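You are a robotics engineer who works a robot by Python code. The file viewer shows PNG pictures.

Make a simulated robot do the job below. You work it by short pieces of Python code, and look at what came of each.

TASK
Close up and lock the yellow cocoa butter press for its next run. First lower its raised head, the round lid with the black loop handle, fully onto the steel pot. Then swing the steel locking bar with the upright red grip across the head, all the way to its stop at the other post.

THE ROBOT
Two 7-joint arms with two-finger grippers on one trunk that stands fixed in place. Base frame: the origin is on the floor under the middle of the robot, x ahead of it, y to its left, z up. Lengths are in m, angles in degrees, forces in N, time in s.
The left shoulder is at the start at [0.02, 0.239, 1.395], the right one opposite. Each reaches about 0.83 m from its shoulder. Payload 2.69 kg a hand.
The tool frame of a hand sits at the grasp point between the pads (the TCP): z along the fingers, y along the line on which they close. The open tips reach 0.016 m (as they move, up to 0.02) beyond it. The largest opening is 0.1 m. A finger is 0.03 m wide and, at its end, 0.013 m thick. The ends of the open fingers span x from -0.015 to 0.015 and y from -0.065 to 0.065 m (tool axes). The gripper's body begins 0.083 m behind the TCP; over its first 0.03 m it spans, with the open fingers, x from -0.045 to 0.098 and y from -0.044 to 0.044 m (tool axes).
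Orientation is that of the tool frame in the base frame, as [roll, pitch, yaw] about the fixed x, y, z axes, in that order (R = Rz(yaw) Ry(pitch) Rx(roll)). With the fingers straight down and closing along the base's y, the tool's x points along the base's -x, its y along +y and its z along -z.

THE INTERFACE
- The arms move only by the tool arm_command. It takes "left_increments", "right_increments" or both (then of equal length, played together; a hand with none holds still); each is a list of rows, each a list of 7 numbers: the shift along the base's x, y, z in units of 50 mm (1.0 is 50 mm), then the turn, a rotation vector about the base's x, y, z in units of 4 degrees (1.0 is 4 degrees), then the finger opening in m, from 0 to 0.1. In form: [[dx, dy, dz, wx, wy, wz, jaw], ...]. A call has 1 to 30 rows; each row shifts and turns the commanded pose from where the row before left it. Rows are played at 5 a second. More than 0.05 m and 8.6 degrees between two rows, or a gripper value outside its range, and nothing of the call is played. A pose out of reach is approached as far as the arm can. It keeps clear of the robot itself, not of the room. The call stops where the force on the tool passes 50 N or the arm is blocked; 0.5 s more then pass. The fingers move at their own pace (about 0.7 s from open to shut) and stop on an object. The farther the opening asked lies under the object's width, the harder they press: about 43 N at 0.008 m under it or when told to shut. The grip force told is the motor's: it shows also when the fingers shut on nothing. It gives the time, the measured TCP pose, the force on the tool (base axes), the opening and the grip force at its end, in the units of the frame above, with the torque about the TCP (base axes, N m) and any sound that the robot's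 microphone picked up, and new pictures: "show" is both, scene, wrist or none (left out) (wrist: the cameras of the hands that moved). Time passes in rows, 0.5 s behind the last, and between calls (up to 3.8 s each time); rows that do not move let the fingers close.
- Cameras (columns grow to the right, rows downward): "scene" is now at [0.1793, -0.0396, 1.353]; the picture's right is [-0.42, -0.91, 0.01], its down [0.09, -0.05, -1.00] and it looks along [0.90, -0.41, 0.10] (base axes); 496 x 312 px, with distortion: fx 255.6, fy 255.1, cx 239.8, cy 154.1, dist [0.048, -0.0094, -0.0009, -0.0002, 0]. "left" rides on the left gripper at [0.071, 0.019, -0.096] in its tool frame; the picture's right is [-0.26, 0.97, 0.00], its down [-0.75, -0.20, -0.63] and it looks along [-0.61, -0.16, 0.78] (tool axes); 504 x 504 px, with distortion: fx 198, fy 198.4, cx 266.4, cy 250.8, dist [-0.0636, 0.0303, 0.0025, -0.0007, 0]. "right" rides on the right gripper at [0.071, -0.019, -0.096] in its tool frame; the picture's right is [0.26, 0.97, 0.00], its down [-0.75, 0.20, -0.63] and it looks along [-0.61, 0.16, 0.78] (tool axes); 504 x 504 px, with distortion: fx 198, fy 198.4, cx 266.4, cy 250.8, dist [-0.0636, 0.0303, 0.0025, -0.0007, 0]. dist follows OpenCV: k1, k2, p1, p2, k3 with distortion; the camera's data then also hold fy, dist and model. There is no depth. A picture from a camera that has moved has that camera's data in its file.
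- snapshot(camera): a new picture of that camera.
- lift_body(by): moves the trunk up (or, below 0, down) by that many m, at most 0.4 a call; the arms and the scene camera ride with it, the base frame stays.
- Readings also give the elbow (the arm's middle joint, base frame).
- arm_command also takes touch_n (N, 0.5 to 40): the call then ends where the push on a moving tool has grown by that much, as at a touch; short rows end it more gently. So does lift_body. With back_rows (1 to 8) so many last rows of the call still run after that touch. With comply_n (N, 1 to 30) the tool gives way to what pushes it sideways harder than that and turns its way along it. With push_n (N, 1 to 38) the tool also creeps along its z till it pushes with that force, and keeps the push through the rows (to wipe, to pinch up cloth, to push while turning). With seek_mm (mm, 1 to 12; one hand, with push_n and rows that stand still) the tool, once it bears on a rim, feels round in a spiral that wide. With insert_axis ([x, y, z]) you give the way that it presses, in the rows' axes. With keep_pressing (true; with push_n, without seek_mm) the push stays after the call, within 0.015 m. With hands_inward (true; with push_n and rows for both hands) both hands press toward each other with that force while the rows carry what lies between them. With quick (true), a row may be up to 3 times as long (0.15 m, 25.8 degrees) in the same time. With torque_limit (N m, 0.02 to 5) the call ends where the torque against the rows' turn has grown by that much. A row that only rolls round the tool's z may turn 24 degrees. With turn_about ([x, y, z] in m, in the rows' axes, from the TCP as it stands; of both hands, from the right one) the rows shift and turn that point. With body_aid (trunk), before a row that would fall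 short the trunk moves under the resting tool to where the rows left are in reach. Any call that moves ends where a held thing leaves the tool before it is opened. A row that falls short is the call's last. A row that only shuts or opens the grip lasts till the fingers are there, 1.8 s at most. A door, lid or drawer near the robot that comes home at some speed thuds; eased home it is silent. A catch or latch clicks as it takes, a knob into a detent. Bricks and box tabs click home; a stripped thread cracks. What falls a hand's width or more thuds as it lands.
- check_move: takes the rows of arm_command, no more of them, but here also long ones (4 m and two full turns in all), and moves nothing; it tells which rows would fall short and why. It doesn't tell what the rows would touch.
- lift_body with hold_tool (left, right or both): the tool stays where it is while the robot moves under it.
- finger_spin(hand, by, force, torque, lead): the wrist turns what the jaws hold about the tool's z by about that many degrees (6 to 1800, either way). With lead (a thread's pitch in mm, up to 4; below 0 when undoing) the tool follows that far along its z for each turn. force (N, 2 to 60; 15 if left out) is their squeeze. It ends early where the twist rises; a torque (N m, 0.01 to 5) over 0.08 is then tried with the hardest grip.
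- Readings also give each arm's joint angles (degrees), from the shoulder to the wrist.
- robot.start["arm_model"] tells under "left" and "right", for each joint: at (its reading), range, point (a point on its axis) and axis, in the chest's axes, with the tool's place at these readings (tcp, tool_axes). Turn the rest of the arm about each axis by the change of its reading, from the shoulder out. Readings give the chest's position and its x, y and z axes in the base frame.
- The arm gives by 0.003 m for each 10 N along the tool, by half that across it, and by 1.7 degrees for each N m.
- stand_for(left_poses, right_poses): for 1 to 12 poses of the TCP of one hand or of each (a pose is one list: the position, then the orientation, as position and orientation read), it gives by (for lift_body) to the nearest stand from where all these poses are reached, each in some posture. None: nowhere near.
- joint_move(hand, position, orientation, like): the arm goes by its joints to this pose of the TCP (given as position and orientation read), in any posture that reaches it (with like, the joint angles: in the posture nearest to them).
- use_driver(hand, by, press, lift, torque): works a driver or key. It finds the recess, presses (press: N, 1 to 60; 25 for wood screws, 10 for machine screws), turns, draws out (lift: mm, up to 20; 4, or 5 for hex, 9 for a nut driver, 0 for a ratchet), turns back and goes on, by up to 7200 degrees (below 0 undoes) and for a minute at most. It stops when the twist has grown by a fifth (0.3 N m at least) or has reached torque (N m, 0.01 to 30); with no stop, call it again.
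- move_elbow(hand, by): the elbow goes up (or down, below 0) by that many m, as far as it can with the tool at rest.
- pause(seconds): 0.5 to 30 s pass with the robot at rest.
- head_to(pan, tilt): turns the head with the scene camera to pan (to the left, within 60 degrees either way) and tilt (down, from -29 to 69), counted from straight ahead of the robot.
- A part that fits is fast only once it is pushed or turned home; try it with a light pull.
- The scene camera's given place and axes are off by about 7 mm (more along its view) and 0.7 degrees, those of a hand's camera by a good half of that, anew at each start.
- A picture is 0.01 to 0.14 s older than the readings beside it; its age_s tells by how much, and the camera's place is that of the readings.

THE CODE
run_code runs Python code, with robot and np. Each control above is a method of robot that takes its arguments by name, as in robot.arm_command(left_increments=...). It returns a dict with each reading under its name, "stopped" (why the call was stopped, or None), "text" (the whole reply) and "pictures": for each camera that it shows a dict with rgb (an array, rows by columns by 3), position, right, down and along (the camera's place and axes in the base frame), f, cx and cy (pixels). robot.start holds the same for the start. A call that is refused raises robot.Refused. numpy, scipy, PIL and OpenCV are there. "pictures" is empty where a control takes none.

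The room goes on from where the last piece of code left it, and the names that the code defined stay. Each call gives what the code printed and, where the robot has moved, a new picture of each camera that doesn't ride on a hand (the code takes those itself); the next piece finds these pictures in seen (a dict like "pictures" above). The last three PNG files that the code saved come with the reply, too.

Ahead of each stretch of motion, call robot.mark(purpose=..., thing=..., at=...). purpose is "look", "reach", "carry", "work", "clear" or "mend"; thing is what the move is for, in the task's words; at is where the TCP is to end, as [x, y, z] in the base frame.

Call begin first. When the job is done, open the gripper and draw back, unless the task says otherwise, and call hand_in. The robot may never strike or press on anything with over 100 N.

Request:
begin()

```text
The code runs in /workdir/runs/start0.
time: 0.0
left_position: [0.2994, -0.0245, 1.5639]
left_orientation: [179.8, 0.1, -179.9]
left_force: [-0.6, 0.6, 0.7]
left_ft_torque: [0.01, -0.03, -0.02]
left_gripper_width: 0.1001
left_grip_force: 0.1
left_joint angles: [160.1, 4.0, 70.5, 76.4, -21.4, -99.6, 65.5]
left_elbow: [0.1398, 0.2323, 1.6959]
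right_position: [0.2995, -0.3996, 1.6117]
right_orientation: [179.7, -1.5, 180.0]
right_force: [-0.4, -0.9, -0.6]
right_ft_torque: [0.0, -0.04, 0.0]
right_gripper_width: 0.1002
right_grip_force: 0.0
right_joint angles: [171.9, -11.3, -52.4, 76.9, 13.7, -107.0, -48.1]
right_elbow: [0.0851, -0.2013, 1.7081]
trunk travel left (down, up): [-0.622, 0.068]
chest position: [0.0244, 0.0005, 1.3945]
chest axes: [[0.9999, -0.0004, -0.0171], [0.0004, 1.0, 0.0], [0.0171, 0.0, 0.9999]]
head pan, tilt: [-24.6, -6.5]
at 0 s; pictures: scene
```

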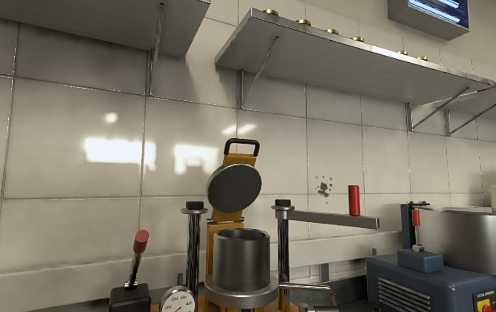

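```python
from PIL import Image
import cv2, json
s=robot.start
for k,v in s.items():
    if k not in('pictures','text'): print(k,v)
def camdesc(p): return {k:v for k,v in p.items() if k!='rgb'}
print(camdesc(s['pictures']['scene']))
def save(p,name,scale=2,crop=None):
    im=Image.fromarray(p['rgb'])
    if crop: im=im.crop(crop)
    im=im.resize((int(im.width*scale),int(im.height*scale)),Image.LANCZOS); im.save(name)
S0=s['pictures']['scene']
save(S0,'s0.png',3)
r=robot.snapshot(camera='left'); print(r.keys()); L0=r['pictures']['left']; save(L0,'l0.png'); print(camdesc(L0))
r=robot.snapshot(camera='right'); R0=r['pictures']['right']; save(R0,'r0.png'); print(camdesc(R0))
```

```text
stopped None
time 0.0
left_position [0.2994, -0.0245, 1.5639]
left_orientation [179.8, 0.1, -179.9]
left_force [-0.6, 0.6, 0.7]
left_ft_torque [0.01, -0.03, -0.02]
left_gripper_width 0.1001
left_grip_force 0.1
left_joint angles [160.1, 4.0, 70.5, 76.4, -21.4, -99.6, 65.5]
left_elbow [0.1398, 0.2323, 1.6959]
right_position [0.2995, -0.3996, 1.6117]
right_orientation [179.7, -1.5, 180.0]
right_force [-0.4, -0.9, -0.6]
right_ft_torque [0.0, -0.04, 0.0]
right_gripper_width 0.1002
right_grip_force 0.0
right_joint angles [171.9, -11.3, -52.4, 76.9, 13.7, -107.0, -48.1]
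right_elbow [0.0851, -0.2013, 1.7081]
trunk travel left (down, up) [-0.622, 0.068]
chest position [0.0244, 0.0005, 1.3945]
chest axes [[0.9999, -0.0004, -0.0171], [0.0004, 1.0, 0.0], [0.0171, 0.0, 0.9999]]
head pan, tilt [-24.6, -6.5]
arm_model {'left': {'at': [160.12, 4.02, 70.51, 76.38, -21.37, -99.57, 65.53], 'range': [[-66.0, 170.0], [-23.0, 147.0], [-147.0, 147.0], [2.0, 144.0], [-164.0, 164.0], [-115.0, 115.0], [-172.0, 172.0]], 'point': [[-0.0039, 0.1698, 0.0004], [-0.0039, 0.2389, 0.0004], [0.0273, 0.2457, 0.0917], [0.1102, 0.2337, 0.3033], [0.1556, 0.1568, 0.3477], [0.2373, -0.0248, 0.3838], [0.2392, -0.0247, 0.3288]], 'axis': [[0.0, -1.0, 0.0], [-0.9461, 0.0, 0.3239], [-0.3231, -0.0702, -0.9438], [0.8843, 0.3328, -0.3275], [-0.4037, 0.8974, -0.1781], [-0.909, -0.4155, -0.0331], [-0.0352, -0.0028, 0.9994]], 'slides': [False, False, False, False, False, False, False], 'tcp': [0.2445, -0.0243, 0.1789], 'tool_axes': [[-0.9994, -0.0014, -0.0352], [-0.0015, 1.0, 0.0027], [0.0352, 0.0028, -0.9994]]}, 'right': {'at': [171.93, -11.27, -52.4, 76.93, 13.66, -106.98, -48.07], 'range': [[-66.0, 170.0], [-23.0, 147.0], [-147.0, 147.0], [2.0, 144.0], [-164.0, 164.0], [-115.0, 115.0], [-172.0, 172.0]], 'point': [[-0.0039, -0.1697, 0.0004], [-0.0039, -0.2388, 0.0004], [0.0078, -0.2198, 0.0945], [0.0536, -0.1987, 0.3165], [0.1135, -0.2557, 0.3722], [0.2421, -0.4, 0.4322], [0.2427, -0.3998, 0.3772]], 'axis': [[0.0, -1.0, 0.0], [0.9924, 0.0, -0.1234], [0.1211, 0.1955, 0.9732], [0.7715, 0.5984, -0.2162], [0.6358, -0.7127, 0.2964], [-0.7442, -0.6679, -0.0096], [0.0102, 0.003, -0.9999]], 'slides': [False, False, False, False, False, False, False], 'tcp': [0.2442, -0.3993, 0.2272], 'tool_axes': [[-0.9999, 0.0003, -0.0102], [0.0003, 1.0, 0.003], [0.0102, 0.003, -0.9999]]}}
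{'position': array([ 0.1793, -0.0396,  1.353 ]), 'right': array([-0.4173, -0.9087,  0.0071]), 'down': array([ 0.0855, -0.0471, -0.9952]), 'along': array([ 0.9047, -0.4147,  0.0974]), 'f': 255.6, 'cx': 239.8, 'cy': 154.1, 'fy': 255.1, 'dist': array([ 0.048 , -0.0094, -0.0009, -0.0002,  0.    ]), 'model': 'radial', 'age_s': 0.042}
dict_keys(['stopped', 'text', 'taken', 'pictures'])
{'position': array([ 0.2284, -0.0063,  1.6608]), 'right': array([0.2567, 0.9664, 0.0035]), 'down': array([ 0.7505, -0.2017,  0.6294]), 'along': array([ 0.609 , -0.1589, -0.7772]), 'f': 198.0, 'cx': 266.4, 'cy': 250.8, 'fy': 198.4, 'dist': array([-0.0636,  0.0303,  0.0025, -0.0007,  0.    ]), 'model': 'radial', 'age_s': 0.036}
{'position': array([ 0.2307, -0.4176,  1.7112]), 'right': array([-0.257 ,  0.9663,  0.0092]), 'down': array([0.7655, 0.1977, 0.6124]), 'along': array([ 0.5899,  0.1644, -0.7906]), 'f': 198.0, 'cx': 266.4, 'cy': 250.8, 'fy': 198.4, 'dist': array([-0.0636,  0.0303,  0.0025, -0.0007,  0.    ]), 'model': 'radial', 'age_s': 0.043}
at 0 s; pictures: s0.png, l0.png, r0.png
```

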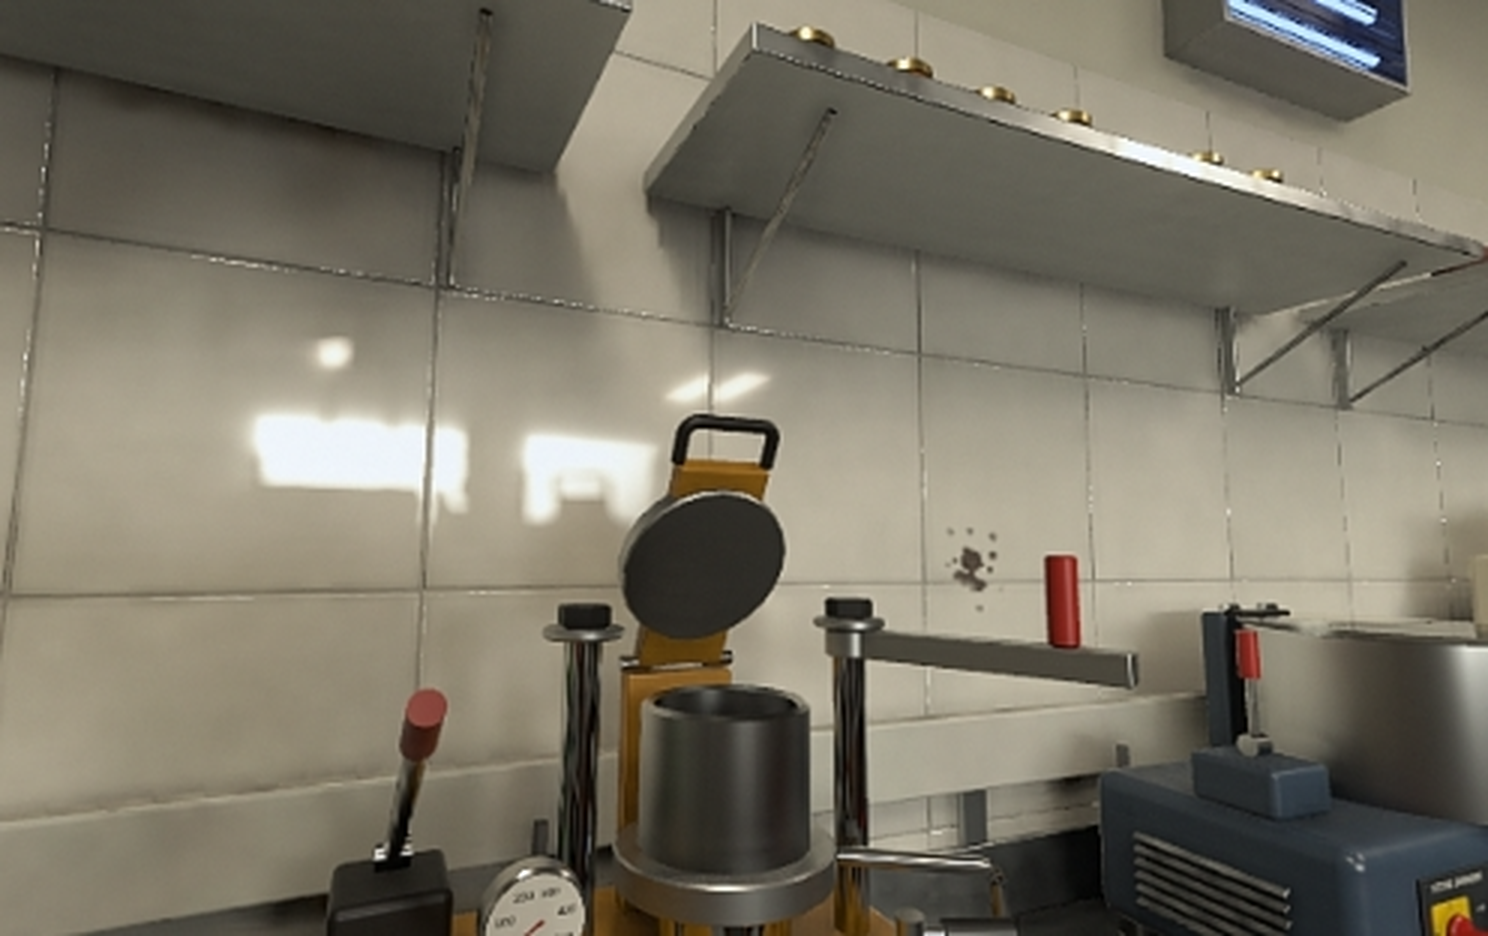

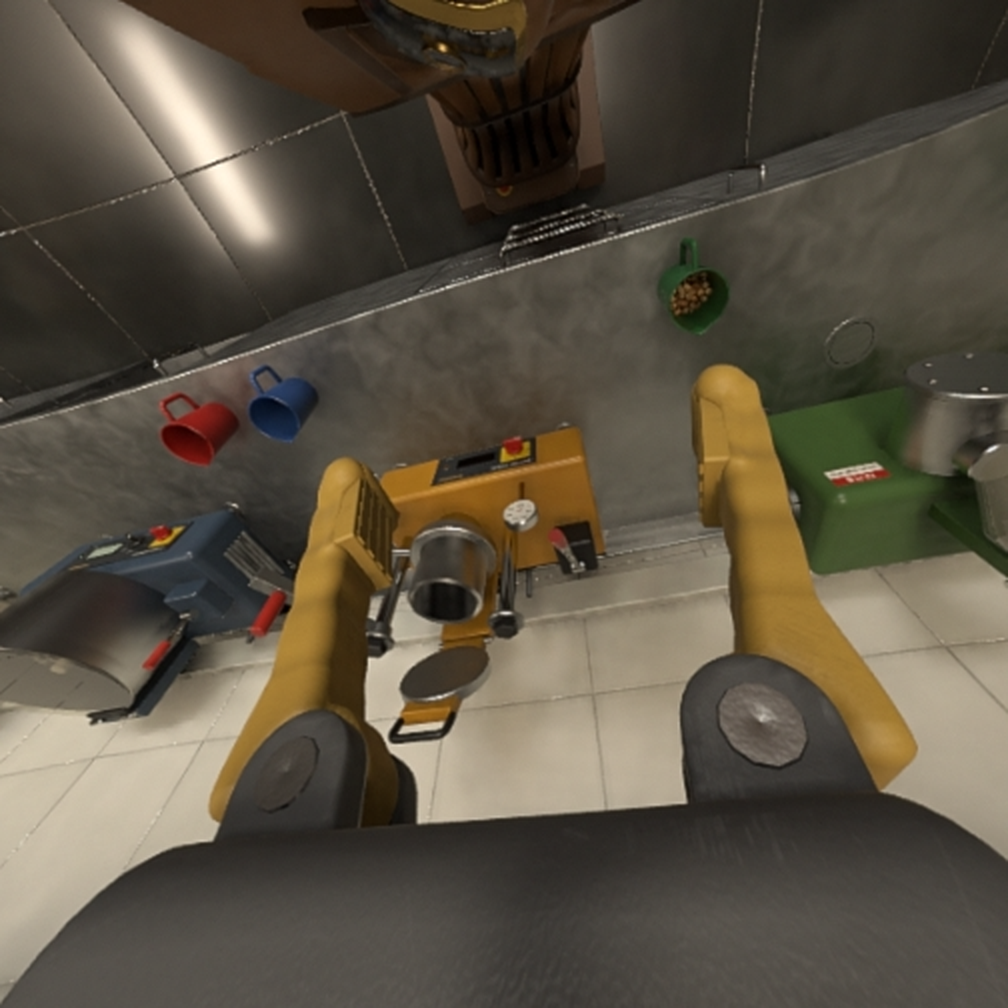

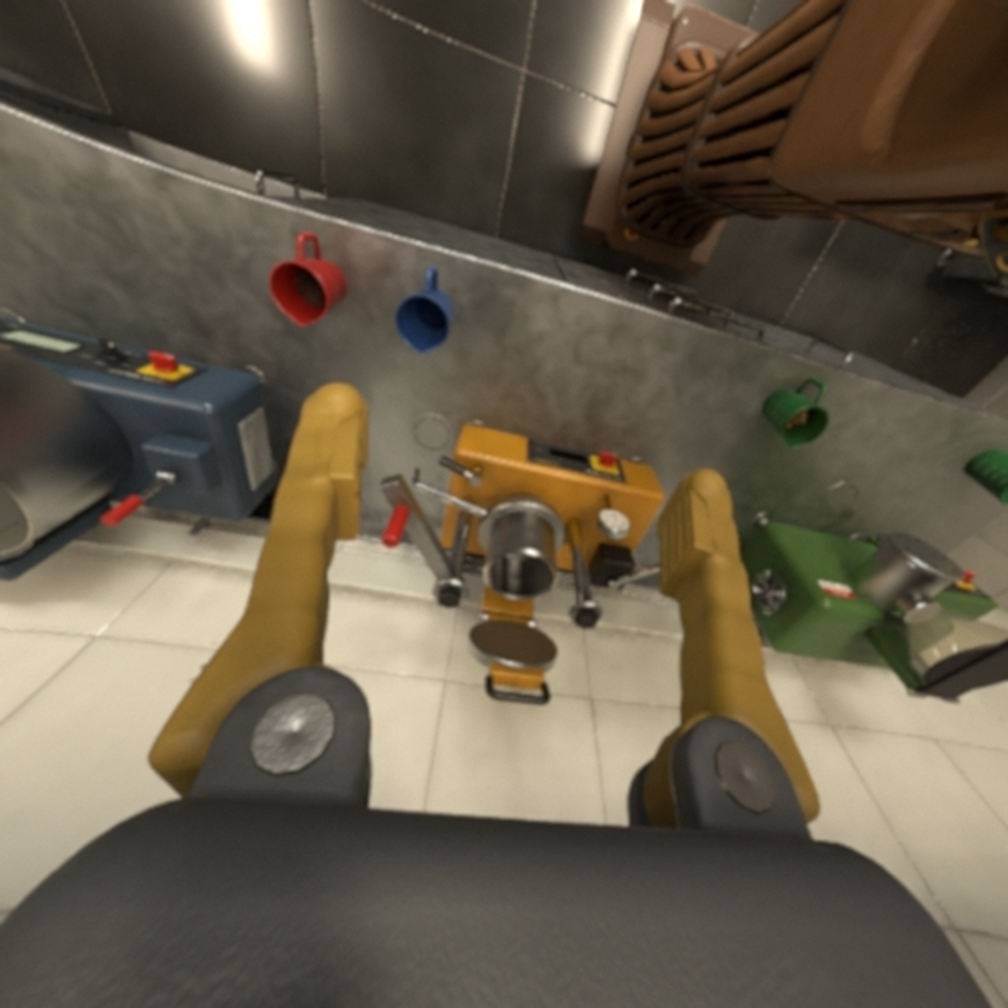

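```python
from PIL import ImageDraw
def zoom(p,name,crop,scale,grid=10,pts=None):
    im=Image.fromarray(p['rgb']).crop(crop)
    im=im.resize((int(im.width*scale),int(im.height*scale)),Image.BICUBIC)
    d=ImageDraw.Draw(im)
    if grid:
        for x in range((crop[0]//grid+1)*grid,crop[2],grid):
            X=(x-crop[0]+0.5)*scale; d.line([(X,0),(X,8)],fill=(0,255,0)); d.text((X-8,10),str(x),fill=(0,255,0))
            for y in range((crop[1]//grid+1)*grid,crop[3],grid):
                Y=(y-crop[1]+0.5)*scale; d.ellipse([X-1,Y-1,X+1,Y+1],fill=(0,255,0))
        for y in range((crop[1]//grid+1)*grid,crop[3],grid):
            Y=(y-crop[1]+0.5)*scale; d.line([(0,Y),(8,Y)],fill=(0,255,0)); d.text((10,Y-5),str(y),fill=(0,255,0))
    if pts is not None:
        for q in pts:
            X=(q[0]-crop[0]+0.5)*scale;Y=(q[1]-crop[1]+0.5)*scale
            d.ellipse([X-2,Y-2,X+2,Y+2],fill=(255,0,255))
    im.save(name)
zoom(S0,'a.png',(170,125,390,312),6)
zoom(L0,'b.png',(110,240,290,385),8)
zoom(R0,'c.png',(175,220,325,365),8)
```

```text
at 0 s; pictures: a.png, b.png, c.png
```

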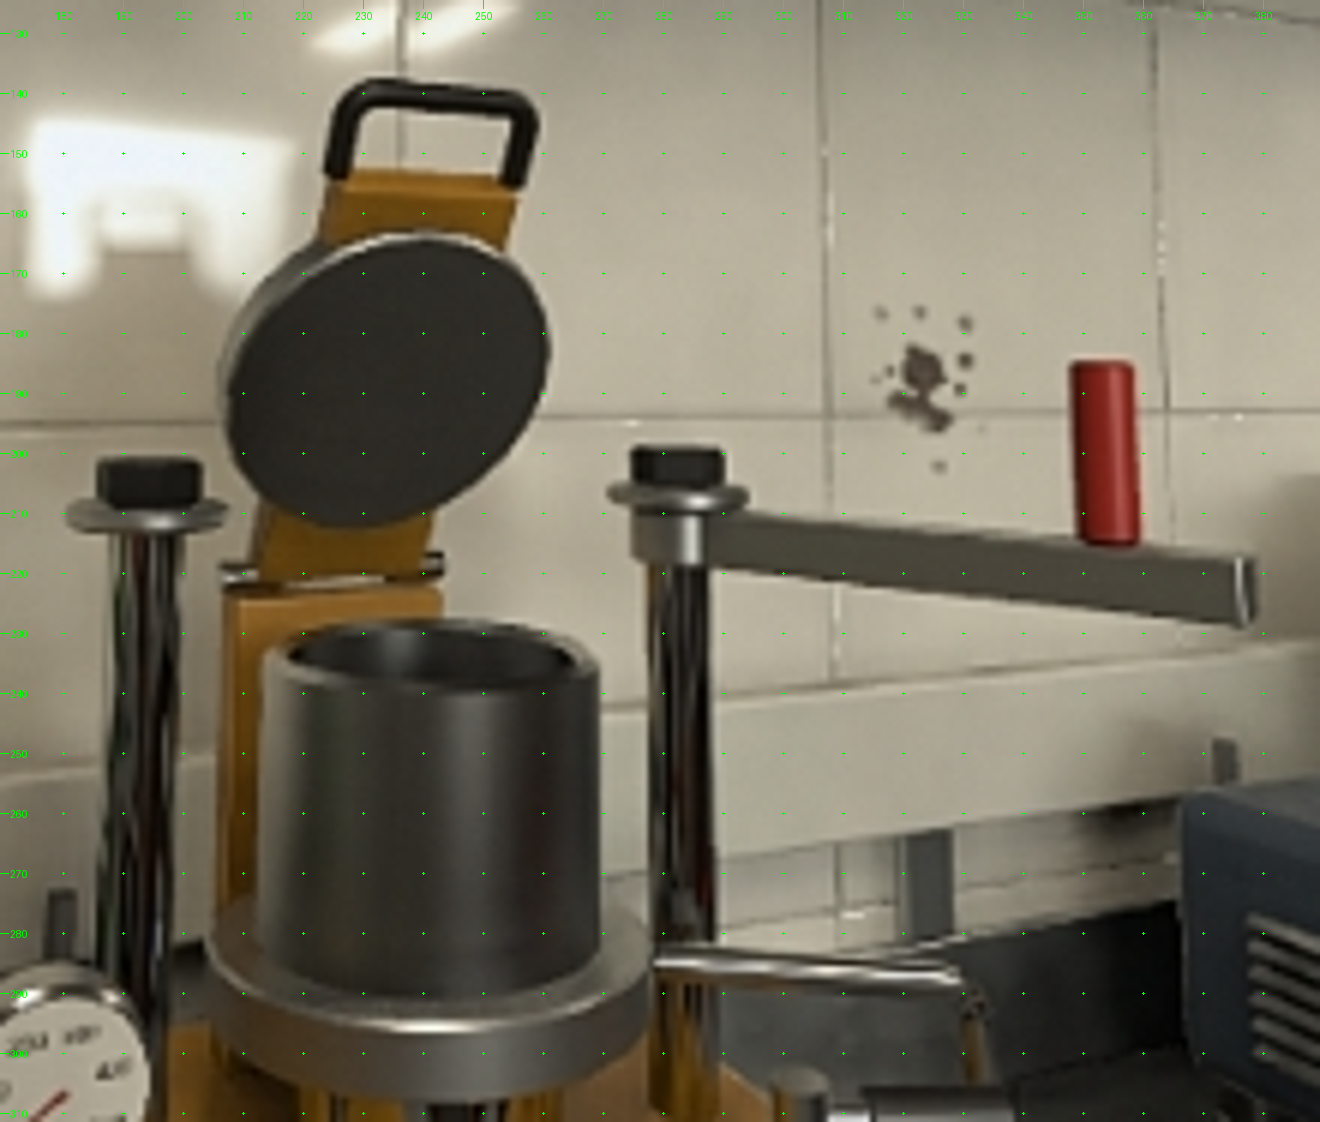

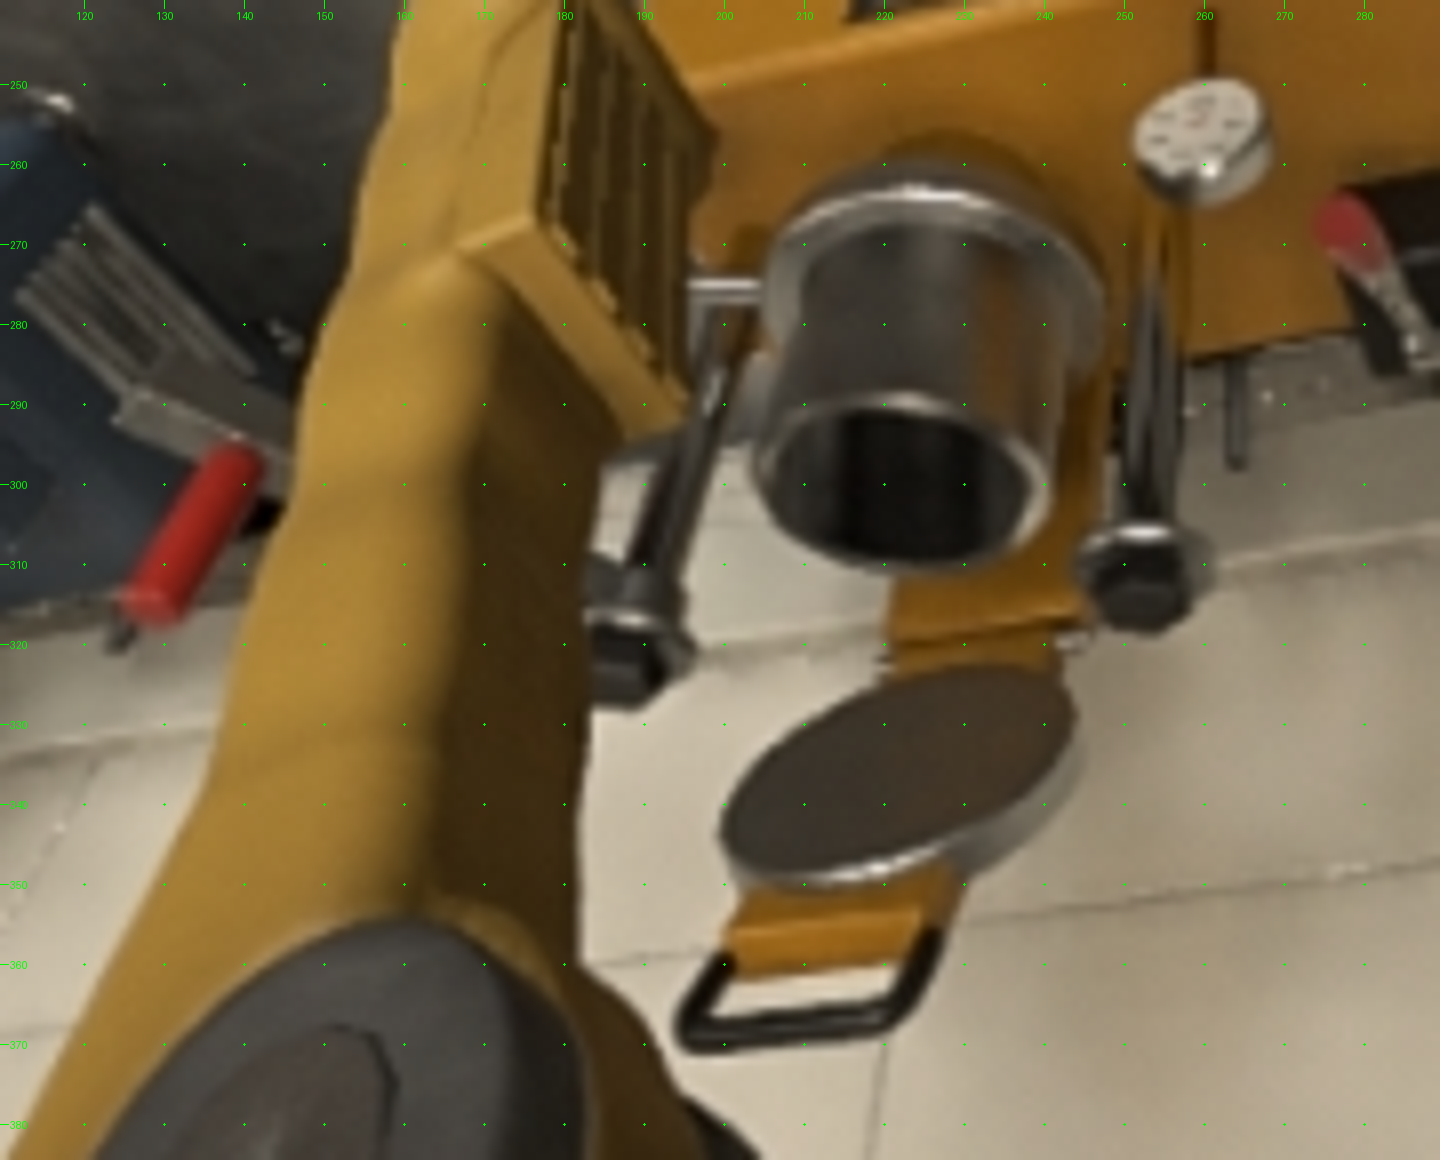

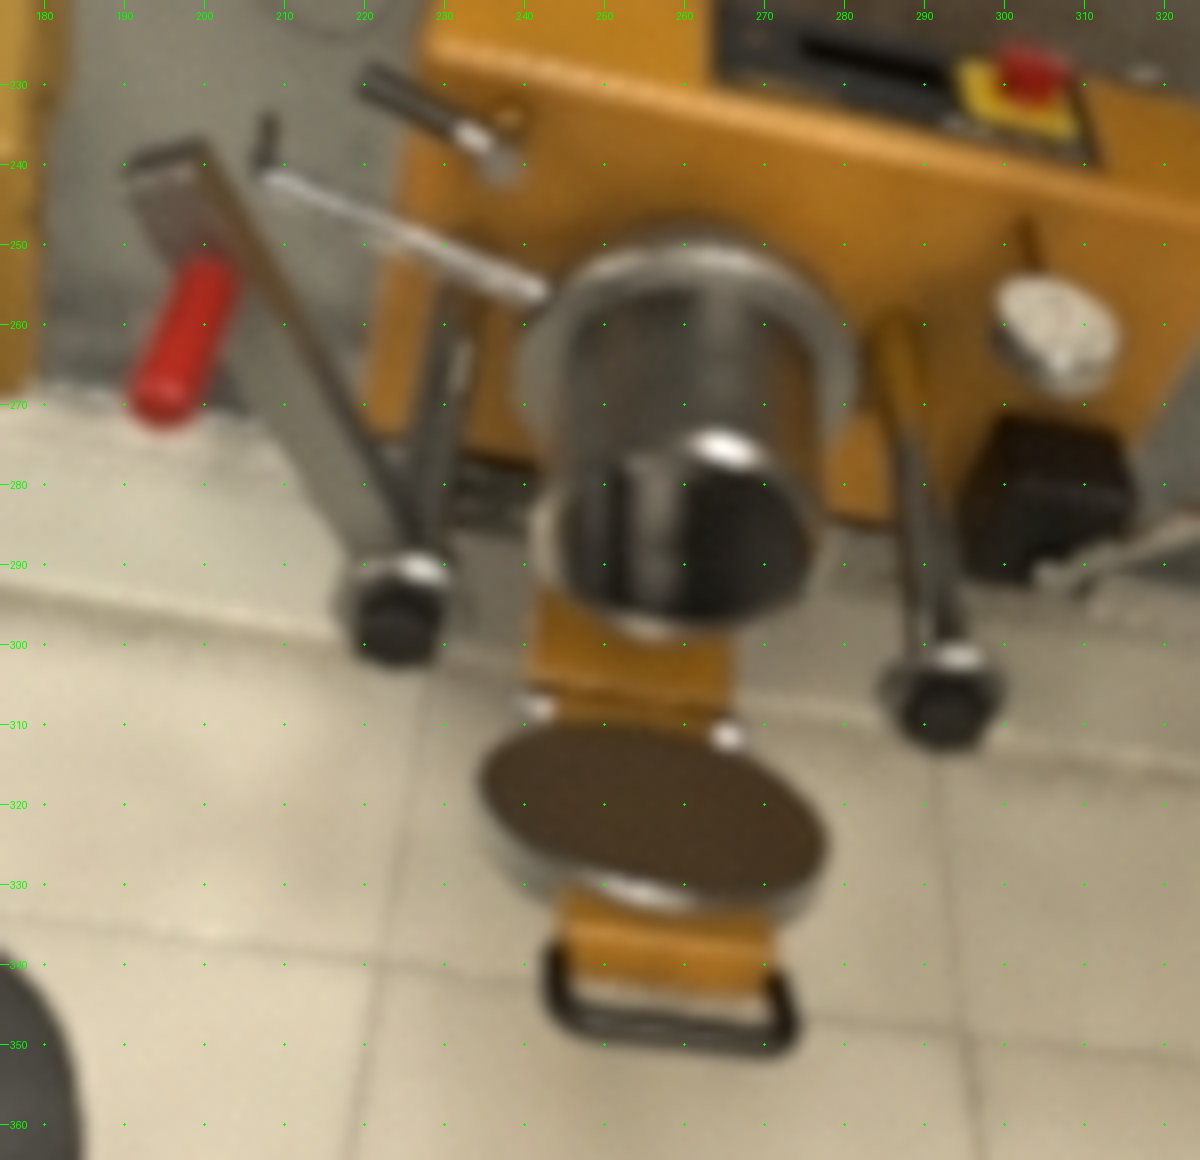

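```python
def KD(p): return np.array([[p['f'],0,p['cx']],[0,p['fy'],p['cy']],[0,0,1.]]),np.array(p['dist'],float)
def Rc(p):
    R=np.array([p['right'],p['down'],p['along']]).T
    u,_,vt=np.linalg.svd(R); return u@vt
def ray(p,uv):
    K,D=KD(p); n=cv2.undistortPointsIter(np.array([[uv]],float),K,D,None,None,(3,100,1e-9))[0,0]
    d=Rc(p)@np.array([n[0],n[1],1]); return np.array(p['position']),d/np.linalg.norm(d)
def proj(p,X):
    K,D=KD(p); X=np.atleast_2d(X).astype(float)
    c=(X-np.array(p['position']))@Rc(p)
    return cv2.projectPoints(c,np.zeros(3),np.zeros(3),K,D)[0][:,0]
def tri(obs):
    A=np.zeros((3,3));b=np.zeros(3)
    for p,uv in obs:
        o,d=ray(p,uv);M=np.eye(3)-np.outer(d,d);A+=M;b+=M@o
    X=np.linalg.solve(A,b)
    return X,[np.round(proj(p,X)[0]-uv,1) for p,uv in obs]
np.set_printoptions(precision=4,suppress=True)
P={'hL':[(228.5,139.5),(221.5,366.5),(272.5,349)],
'hR':[(257.5,141.5),(195,369),(244.5,347)],
'hM':[(243,140.7),(208.5,368),(258.5,348)],
'legL':[(225.5,154),(225.5,356),(271,341.5)],
'legR':[(255,155.5),(200,359.5),(244,338)],
'pinL':[(206.5,220.3),(245,319.3),(267,311.5)],
'pinR':[(243.3,218.5),(219.5,322),(240,307.5)],
'postL':[(194.5,201.5),(252,314.5),(292.5,309.5)],
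'postR':[(282.3,199.5),(187,324.5),(224,298.7)],
'gripT':[(353,185),(128.5,314.5),(194.7,269.3)],
'gripB':[(354.3,214.5),(138.5,297.5),(200.3,254.5)],
'pot':[(241.3,233.7),(222.5,300),(259.5,286)],
'lid':[(234,187.7),(221.7,335.5),(256,320.3)],
'barend':[(377,217.3),(125,290),(194.5,241)]}
X={}
for k,v in P.items():
    X[k],e=tri(list(zip([S0,L0,R0],v))); print(k,X[k],*e)
```

```text
hL [ 0.7426 -0.2649  1.451 ] [-1.1 -1.5] [ 0.2 -0.2] [-1.1 -1.4]
hR [ 0.7422 -0.3425  1.4521] [-1.4 -1.7] [0.3 0.4] [-1.2 -2.4]
hM [ 0.7443 -0.3036  1.4511] [-1.2 -1.5] [ 0.2 -0. ] [-1.1 -1.7]
legL [ 0.7593 -0.2642  1.4185] [-1.  -1.9] [0.7 0.3] [-1.3 -2.2]
legR [ 0.7587 -0.344   1.419 ] [-1.5 -2.1] [ 0.5 -0.2] [-1.4 -2.1]
pinL [ 0.8521 -0.2496  1.2483] [-0.6 -2.2] [1.  0.3] [-1. -2.]
pinR [ 0.8504 -0.3548  1.247 ] [-1.5 -2. ] [0.5 0.9] [-0.9 -2.8]
postL [ 0.7466 -0.188   1.3054] [-0.7 -1.3] [0.5 0.6] [-0.7 -1.5]
postR [ 0.7469 -0.4183  1.3047] [-1.3 -1.5] [0.3 0.2] [-0.8 -1.8]
gripT [ 0.5978 -0.5045  1.3462] [-1.3 -1.9] [ 1.3 -0. ] [-1.1 -2.2]
gripB [ 0.6004 -0.5072  1.2834] [-1.4 -2.7] [ 1.8 -0.3] [-1.3 -2.4]
pot [ 0.7471 -0.303   1.2262] [-0.9 -1.1] [0.3 0.3] [-0.5 -1.3]
lid [ 0.792  -0.3033  1.3351] [-0.4 -1.7] [1.  0.2] [-1.  -1.8]
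barend [ 0.5599 -0.525   1.282 ] [-1.7 -2.8] [ 1.9 -0.4] [-1.4 -2.3]
at 0 s; pictures: none, as the robot has not moved
```

```python
from scipy.optimize import least_squares
from scipy.spatial.transform import Rotation as Rot
def adj(p,e):
    q=dict(p); R=Rc(p); R2=R@Rot.from_rotvec(e[3:]).as_matrix()
    q['position']=np.array(p['position'])+R@e[:3]; q['right'],q['down'],q['along']=R2.T
    return q
keys=[k for k in P if k!='barend']
sig=np.r_[[.005,.005,.008],[np.radians(.5)]*3,[.003]*3,[np.radians(.3)]*3,[.003]*3,[np.radians(.3)]*3]
def res(v):
    e=v[:18]; Xs=v[18:].reshape(-1,3); r=[e/sig]
    for i,c in enumerate([S0,L0,R0]):
        r.append(((proj(adj(c,e[6*i:6*i+6]),Xs)-np.array([P[k][i] for k in keys]))/0.5).ravel())
    return np.concatenate(r)
v0=np.r_[np.zeros(18),np.array([X[k] for k in keys]).ravel()]
sol=least_squares(res,v0,x_scale=0.01)
E=sol.x[:18].reshape(3,6); print(E[:,:3],np.degrees(E[:,3:]),np.sqrt(np.mean(sol.fun**2)))
cov=np.linalg.inv(sol.jac.T@sol.jac); sd=np.sqrt(np.diag(cov))[18:].reshape(-1,3)
for k,x,s_ in zip(keys,sol.x[18:].reshape(-1,3),sd): X[k]=x; print(k,x,s_)
S0a,L0a,R0a=adj(S0,E[0]),adj(L0,E[1]),adj(R0,E[2])
print(tri(list(zip([S0a,L0a,R0a],P['barend']))))
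# pump lever tip
print('lever',tri([(S0a,(142.3,236)),(L0a,(277,268))]))
print('gauge',tri([(S0a,(179,303)),(L0a,(259.5,255)),(R0a,(306.5,259.5))]))
```

```text
[[-0.0003 -0.0016  0.0005]
 [ 0.0006  0.0003  0.0014]
 [-0.0001 -0.0009 -0.001 ]] [[ 0.3994 -0.3847 -0.3259]
 [-0.2025  0.2366  0.0587]
 [ 0.317   0.0054  0.185 ]] 0.579061395214442
hL [ 0.7418 -0.2625  1.4524] [0.0069 0.0031 0.0036]
hR [ 0.7415 -0.3399  1.4536] [0.007  0.0034 0.0037]
hM [ 0.7434 -0.3011  1.4526] [0.0069 0.0032 0.0037]
legL [ 0.7587 -0.262   1.4199] [0.0072 0.0031 0.0039]
legR [ 0.7579 -0.3416  1.4207] [0.0073 0.0035 0.004 ]
pinL [ 0.852  -0.2477  1.2497] [0.0094 0.0035 0.0061]
pinR [ 0.8492 -0.3528  1.2494] [0.0094 0.0042 0.0063]
postL [ 0.7454 -0.186   1.3074] [0.0073 0.0031 0.0049]
postR [ 0.7451 -0.4155  1.3075] [0.0074 0.0042 0.0052]
gripT [ 0.5969 -0.5013  1.3491] [0.0054 0.0045 0.0045]
gripB [ 0.5995 -0.5042  1.2863] [0.0055 0.0047 0.0052]
pot [ 0.7451 -0.3007  1.2297] [0.0076 0.0036 0.006 ]
lid [ 0.7913 -0.3009  1.337 ] [0.008  0.0035 0.0049]
(array([ 0.559 , -0.5217,  1.2854]), [array([ 0. , -0.5]), array([ 0.4, -0.4]), array([-0.3,  0. ])])
lever (array([ 0.6037, -0.0715,  1.2704]), [array([ 0.1, -0. ]), array([ 0.1, -0. ])])
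gauge (array([ 0.6538, -0.1408,  1.1406]), [array([-0.4,  1.7]), array([-0.6,  0.6]), array([0.5, 0.3])])
at 0 s; pictures: none, as the robot has not moved
```

```python
def R_of(o): return Rot.from_euler('xyz',o,degrees=True).as_matrix()
def eul(R): return Rot.from_matrix(R).as_euler('xyz',degrees=True)
def toolR(pitch,yaw,xdir):
    p,y=np.radians([pitch,yaw]); z=np.array([np.cos(p)*np.cos(y),np.cos(p)*np.sin(y),-np.sin(p)])
    x=np.array(xdir,float); x=x-z*(x@z); x/=np.linalg.norm(x); return np.array([x,np.cross(z,x),z]).T
def rows_from(poses,jaws):
    out=[]
    for (p0,Ra),(p1,Rb),j in zip(poses[:-1],poses[1:],jaws):
        out.append([*((p1-p0)/0.05),*(Rot.from_matrix(Rb@Ra.T).as_rotvec(degrees=True)/4),j])
    return [[float(a) for a in r] for r in out]
def interp(p0,Ra,p1,Rb,ts):
    rv=Rot.from_matrix(Rb@Ra.T).as_rotvec()
    return [(p0+(p1-p0)*t,Rot.from_rotvec(rv*t).as_matrix()@Ra) for t in ts]
# shelf: rays
for uv in [(251,12),(216,62),(185,57),(209,3)]:
    o,d=ray(S0a,uv); print(uv,[o+d*(x-o[0])/d[0] for x in (0.7,1.0)])
p0=np.array(s['right_position']);Ra=R_of(s['right_orientation'])
H=np.array([0.743,-0.301,1.4526])
for xd in ([0,1,0],[0,-1,0]):
  for pit in (25,35):
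    Rg=toolR(pit,0,xd)
    poses=[(p0,Ra),(H-0.08*Rg[:,2],Rg),(H,Rg),(np.array([0.65,-0.301,1.365]),toolR(20,0,xd)),(np.array([0.62,-0.301,1.235]),toolR(5,0,xd)),(np.array([0.55,-0.301,1.245]),toolR(5,0,xd)),
      (np.array([0.52,-0.51,1.335]),toolR(10,10,[0,0,1])),(np.array([0.598,-0.503,1.325]),toolR(10,10,[0,0,1])),(np.array([0.625,-0.295,1.325]),toolR(10,0,[0,0,1])),(np.array([0.745,-0.245,1.325]),toolR(10,-15,[0,0,1]))]
    r=robot.check_move(right_increments=rows_from(poses,[0.05]*20))
    print(xd,pit,r['text'])
```

```text
(251, 12) [array([ 0.7   , -0.2979,  1.7575]), array([ 1.    , -0.447 ,  1.9899])]
(216, 62) [array([ 0.7   , -0.2128,  1.6165]), array([ 1.    , -0.3128,  1.7674])]
(185, 57) [array([ 0.7   , -0.1445,  1.6126]), array([ 1.    , -0.2051,  1.7613])]
(209, 3) [array([ 0.7   , -0.1939,  1.7471]), array([ 1.    , -0.2829,  1.9734])]
[0, 1, 0] 25 right hand would fall short: row 4, 5, 6, 8, 9 (row 4: the arm would meet the robot's body; short by 0.086 m and 10.0 degrees; another posture of the arm reaches the last pose; with body_aid the robot looks for a place from which the rows are in reach)
[0, 1, 0] 35 right hand would fall short: row 4, 5, 6, 8, 9 (row 4: the arm would meet the robot's body; short by 0.083 m and 9.0 degrees; another posture of the arm reaches the last pose; with body_aid the robot looks for a place from which the rows are in reach)
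[0, -1, 0] 25 right hand would fall short: row 9 (row 9: the arm would meet the robot's body; short by 0.033 m and 4.0 degrees; another posture of the arm reaches the last pose; with body_aid the robot looks for a place from which the rows are in reach)
[0, -1, 0] 35 right hand would fall short: row 9 (row 9: the arm would meet the robot's body; short by 0.026 m and 3.0 degrees; another posture of the arm reaches the last pose; with body_aid the robot looks for a place from which the rows are in reach)
at 0 s; pictures: scene
```

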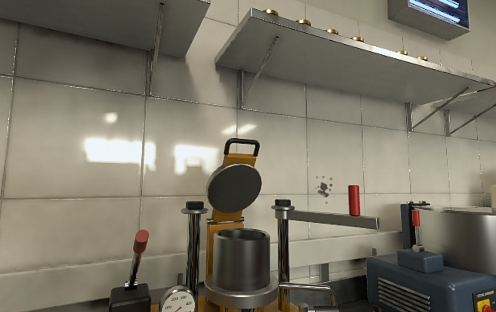

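```python
AM=s['arm_model']
CH=np.array(s['chest position']);CA=np.array(s['chest axes']).T
def fk(hand,q,ch=None,ca=None):
    ch=CH if ch is None else ch; ca=CA if ca is None else ca
    m=AM[hand];R=np.eye(3);t=np.zeros(3);pts=[]
    for i in range(7):
        pt=np.array(m['point'][i]);ax=np.array(m['axis'][i]);ax=ax/np.linalg.norm(ax)
        pts.append(ca@(R@pt+t)+ch)
        Ri=Rot.from_rotvec(ax*np.radians(q[i]-m['at'][i])).as_matrix()
        t=R@(pt-Ri@pt)+t;R=R@Ri
    return ca@(R@np.array(m['tcp'])+t)+ch, ca@R@np.array(m['tool_axes']).T, np.array(pts)
q0=np.array(s['right_joint angles'])
print(fk('right',q0)); print(fk('left',s['left_joint angles']))
```

```text
(array([ 0.2725, -0.3986,  1.6176]), array([[-1.    , -0.0002, -0.0068],
       [-0.0002,  1.    ,  0.0028],
       [ 0.0068,  0.0028, -1.    ]]), array([[ 0.0204, -0.1692,  1.395 ],
       [ 0.0204, -0.2383,  1.395 ],
       [ 0.0338, -0.2193,  1.4888],
       [ 0.0835, -0.1981,  1.71  ],
       [ 0.1443, -0.255 ,  1.7647],
       [ 0.2739, -0.3993,  1.8226],
       [ 0.2736, -0.3991,  1.7676]]))
(array([ 0.272 , -0.0238,  1.5689]), array([[-0.9999, -0.0006,  0.0179],
       [-0.0005,  1.    ,  0.0042],
       [-0.0179,  0.0041, -0.9999]]), array([[ 0.0206,  0.1703,  1.395 ],
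       [ 0.0206,  0.2394,  1.395 ],
       [ 0.0534,  0.2462,  1.4857],
       [ 0.14  ,  0.234 ,  1.6958],
       [ 0.1861,  0.1571,  1.7394],
       [ 0.2684, -0.0246,  1.7739],
       [ 0.2693, -0.0244,  1.7189]]))
at 0 s; pictures: none, as the robot has not moved
```

```python
tips=np.array([[x,y,0.016] for x in(-.015,0,.015) for y in(-.065,-.05,.05,.065)]+[[0,0,0]])
zoom(R0,'a.png',(60,150,440,420),3,grid=20,pts=proj(R0,p0+tips@Ra.T))
rng=np.array(AM['right']['range'])
def ik(hand,p,R,qi,w=0.002):
    rg=np.array(AM[hand]['range'])
    def f(q):
        a,b,_=fk(hand,q); return np.r_[(a-p)*100,Rot.from_matrix(b@R.T).as_rotvec()*20,(q-qi)*w]
    so=least_squares(f,np.clip(qi,rg[:,0]+.1,rg[:,1]-.1),bounds=(rg[:,0],rg[:,1]))
    return so.x,np.linalg.norm(so.fun[:6])
xd=[0,-1,0];Rg=toolR(30,0,xd)
key=[(p0,Ra),(H-0.08*Rg[:,2],Rg),(H,Rg),(np.array([0.65,-0.301,1.365]),toolR(20,0,xd)),(np.array([0.62,-0.301,1.235]),toolR(5,0,xd)),(np.array([0.55,-0.301,1.245]),toolR(5,0,xd)),
      (np.array([0.52,-0.51,1.335]),toolR(10,10,[0,0,1])),(np.array([0.598,-0.503,1.325]),toolR(10,10,[0,0,1])),(np.array([0.625,-0.295,1.325]),toolR(10,0,[0,0,1])),(np.array([0.745,-0.245,1.325]),toolR(10,-15,[0,0,1]))]
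q=q0.copy()
for a,b in zip(key[:-1],key[1:]):
    for p,R in interp(*a,*b,np.linspace(0,1,8)[1:]): q,e=ik('right',p,R,q)
    print(np.round(q),round(e,3),fk('right',q)[2][3])
```

```text
[ 150.    6.   -4.   78.   16.  -13. -112.] 0.001 [ 0.2052 -0.2737  1.6585]
[ 134.    5.   -4.   58.   17.  -17. -110.] 0.0 [ 0.2711 -0.2696  1.5975]
[ 143.   21.    8.  100.    4.   26. -116.] 0.0 [ 0.2262 -0.3501  1.6185]
[ 119.   29.   14.  105.  -16.   65. -111.] 0.0 [ 0.2852 -0.3865  1.508 ]
[ 125.   33.   10.  121.  -18.   74. -115.] 0.0 [ 0.2611 -0.4085  1.5289]
[ 139.   22.  -42.  104.  -59.   73. -145.] 0.0 [ 0.2301 -0.3758  1.5998]
[ 130.   21.  -34.   89.  -55.   66. -139.] 0.0 [ 0.2628 -0.3685  1.5658]
[ 134.   -9.  -18.  109.  -11.   56. -156.] 0.0 [ 0.2696 -0.1959  1.5974]
[ 117.  -23.  -26.   73.   31.   25. -171.] 0.001 [ 0.3005 -0.1244  1.5107]
at 0 s; pictures: a.png
```

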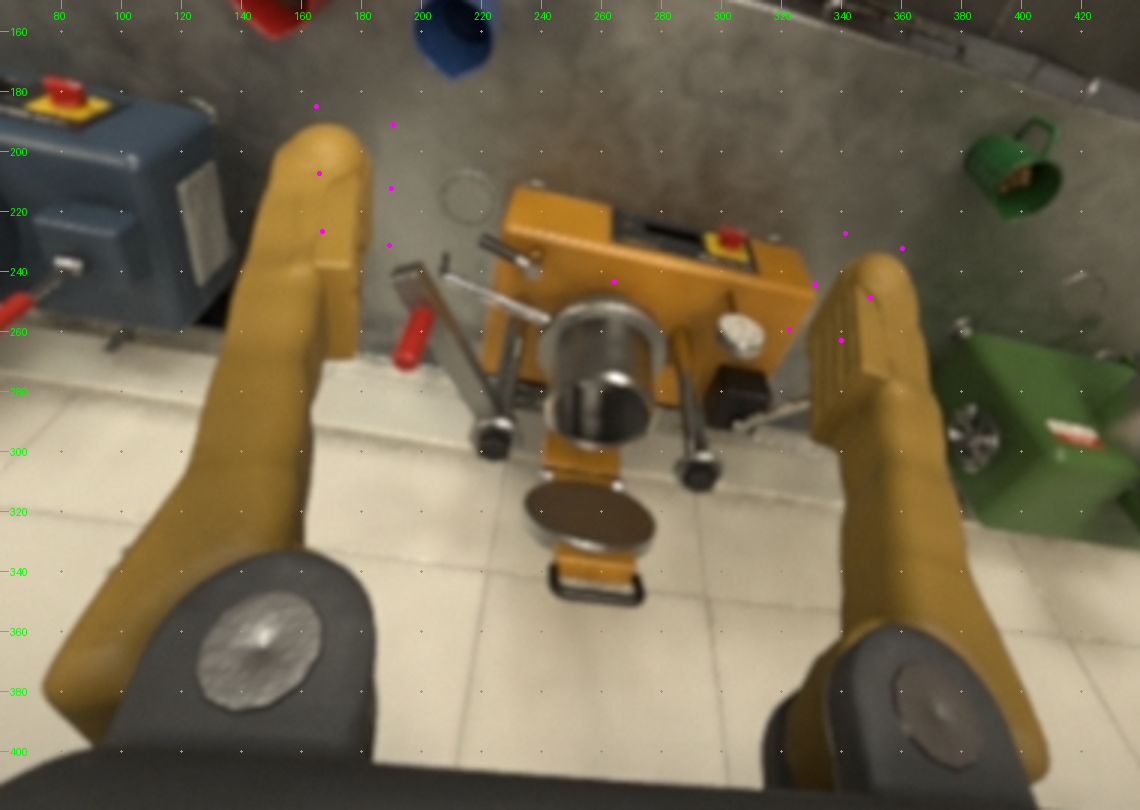

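```python
def ik_el(hand,p,R,qi,el):
    rg=np.array(AM[hand]['range'])
    def f(q):
        a,b,pts=fk(hand,q); return np.r_[(a-p)*100,Rot.from_matrix(b@R.T).as_rotvec()*20,(q-qi)*0.0002,(pts[3]-el)*1]
    so=least_squares(f,np.clip(qi,rg[:,0]+.1,rg[:,1]-.1),bounds=(rg[:,0],rg[:,1]))
    return so.x,np.linalg.norm(so.fun[:6])
key2=key[1:6]+[(np.array([0.53,-0.54,1.335]),toolR(10,28,[0,0,1])),(np.array([0.598,-0.503,1.325]),toolR(10,28,[0,0,1])),(np.array([0.625,-0.295,1.325]),toolR(10,-3,[0,0,1])),(np.array([0.745,-0.245,1.325]),toolR(10,-25,[0,0,1]))]
for el in ([0.2,-0.42,1.6],[0.2,-0.5,1.5],[0.22,-0.5,1.38]):
    q,e=ik_el('right',*key[1],np.array([150,30,0,78,0,-13,-112.]),np.array(el)); print('start',np.round(q),e,fk('right',q)[2][3])
    print(np.array([fk('right',q0+(q-q0)*t)[0] for t in np.linspace(0,1,6)]))
    for a,b in zip(key2[:-1],key2[1:]):
        for p,R in interp(*a,*b,np.linspace(0,1,8)[1:]): q,e=ik('right',p,R,q)
        print(np.round(q),round(e,3),fk('right',q)[2][3])
for yaws in [(28,-3,-25),(28,5,-10),(28,10,0),(28,15,10)]:
    k=key[:6]+[(np.array([0.53,-0.54,1.335]),toolR(10,28,[0,0,1])),(np.array([0.598,-0.503,1.325]),toolR(10,yaws[0],[0,0,1])),(np.array([0.625,-0.295,1.325]),toolR(10,yaws[1],[0,0,1])),(np.array([0.755,-0.245,1.325]),toolR(10,yaws[2],[0,0,1]))]
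    print(yaws,robot.check_move(right_increments=rows_from(k,[0.05]*20))['text'])
```

```text
start [140.  34.  41.  78. -87. -35. -44.] 0.0002901809346024614 [ 0.2153 -0.4037  1.5937]
[[ 0.2725 -0.3986  1.6176]
 [ 0.3457 -0.4428  1.5438]
 [ 0.4344 -0.4558  1.4798]
 [ 0.5327 -0.4265  1.4365]
 [ 0.6197 -0.3637  1.4356]
 [ 0.6737 -0.301   1.4926]]
[125.  27.  46.  58. -80. -32. -56.] 0.0 [ 0.2741 -0.3681  1.5488]
[ 125.   49.   48.  100. -148.  -38.    2.] 0.0 [ 0.2196 -0.4662  1.5101]
[  35.   49.  147.  103. -164.  -37.  -46.] 3.914 [ 0.1685 -0.4702  1.2242]
[  30.   60.  147.  120. -164.  -46.  -36.] 4.757 [ 0.1291 -0.5106  1.2575]
[  20.   95.  147.   87. -164.   30. -106.] 2.721 [ 0.0392 -0.5609  1.4155]
[ 123.   70.   36.   71. -154.   35. -107.] 0.0 [ 0.1387 -0.5359  1.4424]
[  54.   52.  134.  109. -164.  -56. -125.] 1.591 [ 0.2077 -0.4785  1.285 ]
[ 116.    4.   22.   68. -135.  -51.  -51.] 0.0 [ 0.3214 -0.2498  1.5137]
start [ 119.   44.   80.   78. -108.  -55.  -48.] 0.0010686633146482069 [ 0.2445 -0.4401  1.5128]
[[ 0.2725 -0.3986  1.6176]
 [ 0.3596 -0.4175  1.5107]
 [ 0.4508 -0.3983  1.4181]
 [ 0.5433 -0.3397  1.3658]
 [ 0.6239 -0.2842  1.3901]
 [ 0.6737 -0.301   1.4926]]
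[ 111.   34.   80.   58. -105.  -47.  -57.] 0.0 [ 0.288  -0.3929  1.4917]
[ 103.   55.   79.  100. -146.  -47.  -18.] 0.0 [ 0.2233 -0.4872  1.4366]
[  35.   49.  147.  103. -164.  -37.  -46.] 3.914 [ 0.1685 -0.4702  1.2242]
[  30.   60.  147.  120. -164.  -46.  -36.] 4.757 [ 0.1291 -0.5106  1.2575]
[  20.   95.  147.   87. -164.   30. -106.] 2.721 [ 0.0392 -0.5609  1.4155]
[ 123.   70.   36.   71. -154.   35. -107.] 0.0 [ 0.1387 -0.5359  1.4424]
[  54.   52.  134.  109. -164.  -56. -125.] 1.591 [ 0.2077 -0.4785  1.285 ]
[ 116.    4.   22.   68. -135.  -51.  -51.] 0.0 [ 0.3214 -0.2497  1.5137]
start [  97.   41.  117.   78. -125.  -71.  -57.] 0.001587679995338723 [ 0.2768 -0.4311  1.4389]
[[ 0.2725 -0.3986  1.6176]
 [ 0.3741 -0.3844  1.4842]
 [ 0.4624 -0.3251  1.3721]
 [ 0.5429 -0.232   1.3237]
 [ 0.621  -0.1912  1.3772]
 [ 0.6737 -0.301   1.4926]]
[  95.   32.  115.   58. -126.  -60.  -65.] 0.0 [ 0.3065 -0.3854  1.4316]
[  76.   53.  116.  100. -148.  -56.  -36.] 0.0 [ 0.2317 -0.4806  1.3562]
[  35.   49.  147.  103. -164.  -37.  -46.] 3.914 [ 0.1685 -0.4702  1.2242]
[  30.   60.  147.  120. -164.  -46.  -36.] 4.757 [ 0.1291 -0.5106  1.2575]
[  20.   95.  147.   87. -164.   30. -106.] 2.721 [ 0.0392 -0.5609  1.4155]
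[ 123.   70.   36.   71. -154.   35. -107.] 0.0 [ 0.1387 -0.5359  1.4424]
[  54.   52.  134.  109. -164.  -56. -125.] 1.591 [ 0.2077 -0.4785  1.285 ]
[ 116.    4.   22.   68. -135.  -51.  -51.] 0.0 [ 0.3214 -0.2497  1.5137]
(28, -3, -25) right hand would fall short: row 9 (row 9: the arm would meet the robot's body; short by 0.07 m and 11.0 degrees; another posture of the arm reaches the last pose; with body_aid the robot looks for a place from which the rows are in reach)
(28, 5, -10) every row is in reach
(28, 10, 0) every row is in reach
(28, 15, 10) every row is in reach
at 0 s; pictures: scene
```

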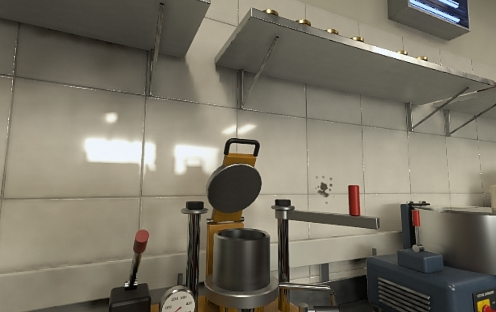

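```python
xd=[0,-1,0];Rg=toolR(36,0,xd)
pre=H-0.075*Rg[:,2]
def ease(n):
    t=np.linspace(0,1,n+1); return 0.5*t+0.5*(0.5-0.5*np.cos(np.pi*t))
poses=interp(p0,Ra,pre,Rg,ease(18))
rows=rows_from(poses,np.linspace(0.1,0.045,19)[1:])
print(np.abs([np.linalg.norm(r[3:6])*4 for r in rows]).max())
print(robot.check_move(right_increments=rows+rows_from([(pre,Rg),(H+0.01*Rg[:,2],Rg)],[.045]))['text'])
robot.mark(purpose='reach',thing='black loop handle of the press head',at=[float(a) for a in H])
r=robot.arm_command(right_increments=rows,show='both'); print(r['text'])
cmd=(pre.copy(),Rg.copy())
R1=r['pictures']['right'];S1=r['pictures']['scene']
L1=robot.snapshot(camera='left')['pictures']['left']
allp=np.array([X[k] for k in keys])
zoom(R1,'a.png',(0,0,504,504),2.4,grid=20,pts=proj(adj(R1,E[2]),allp))
zoom(L1,'b.png',(60,200,330,450),4,grid=20)
```

```text
7.307482686245942
every row is in reach
time: 4.9
left_position: [0.298, -0.0226, 1.5638]
left_orientation: [179.8, 0.0, -179.9]
left_force: [0.1, -0.6, -0.2]
left_ft_torque: [-0.02, -0.03, -0.01]
left_gripper_width: 0.1001
left_grip_force: 0.0
left_joint angles: [160.1, 4.2, 70.5, 76.9, -21.4, -99.3, 65.6]
left_elbow: [0.1387, 0.2345, 1.6977]
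right_position: [0.6784, -0.2997, 1.4982]
right_orientation: [-125.9, 0.0, -89.7]
right_force: [0.2, -0.7, 0.0]
right_ft_torque: [-0.02, 0.0, -0.01]
right_gripper_width: 0.0451
right_grip_force: 0.0
right_joint angles: [152.9, 2.9, -7.4, 76.5, 19.1, -22.5, -111.8]
right_elbow: [0.1936, -0.2599, 1.6697]
right joints allow a turn about the tool's z of: [250.0, -110.0]
trunk travel left (down, up): [-0.622, 0.068]
chest position: [0.0244, 0.0006, 1.3949]
chest axes: [[0.9999, -0.0002, -0.0171], [0.0002, 1.0, 0.0], [0.0171, 0.0, 0.9999]]
head pan, tilt: [-24.6, -6.5]
at 5 s; pictures: scene, a.png, b.png
```

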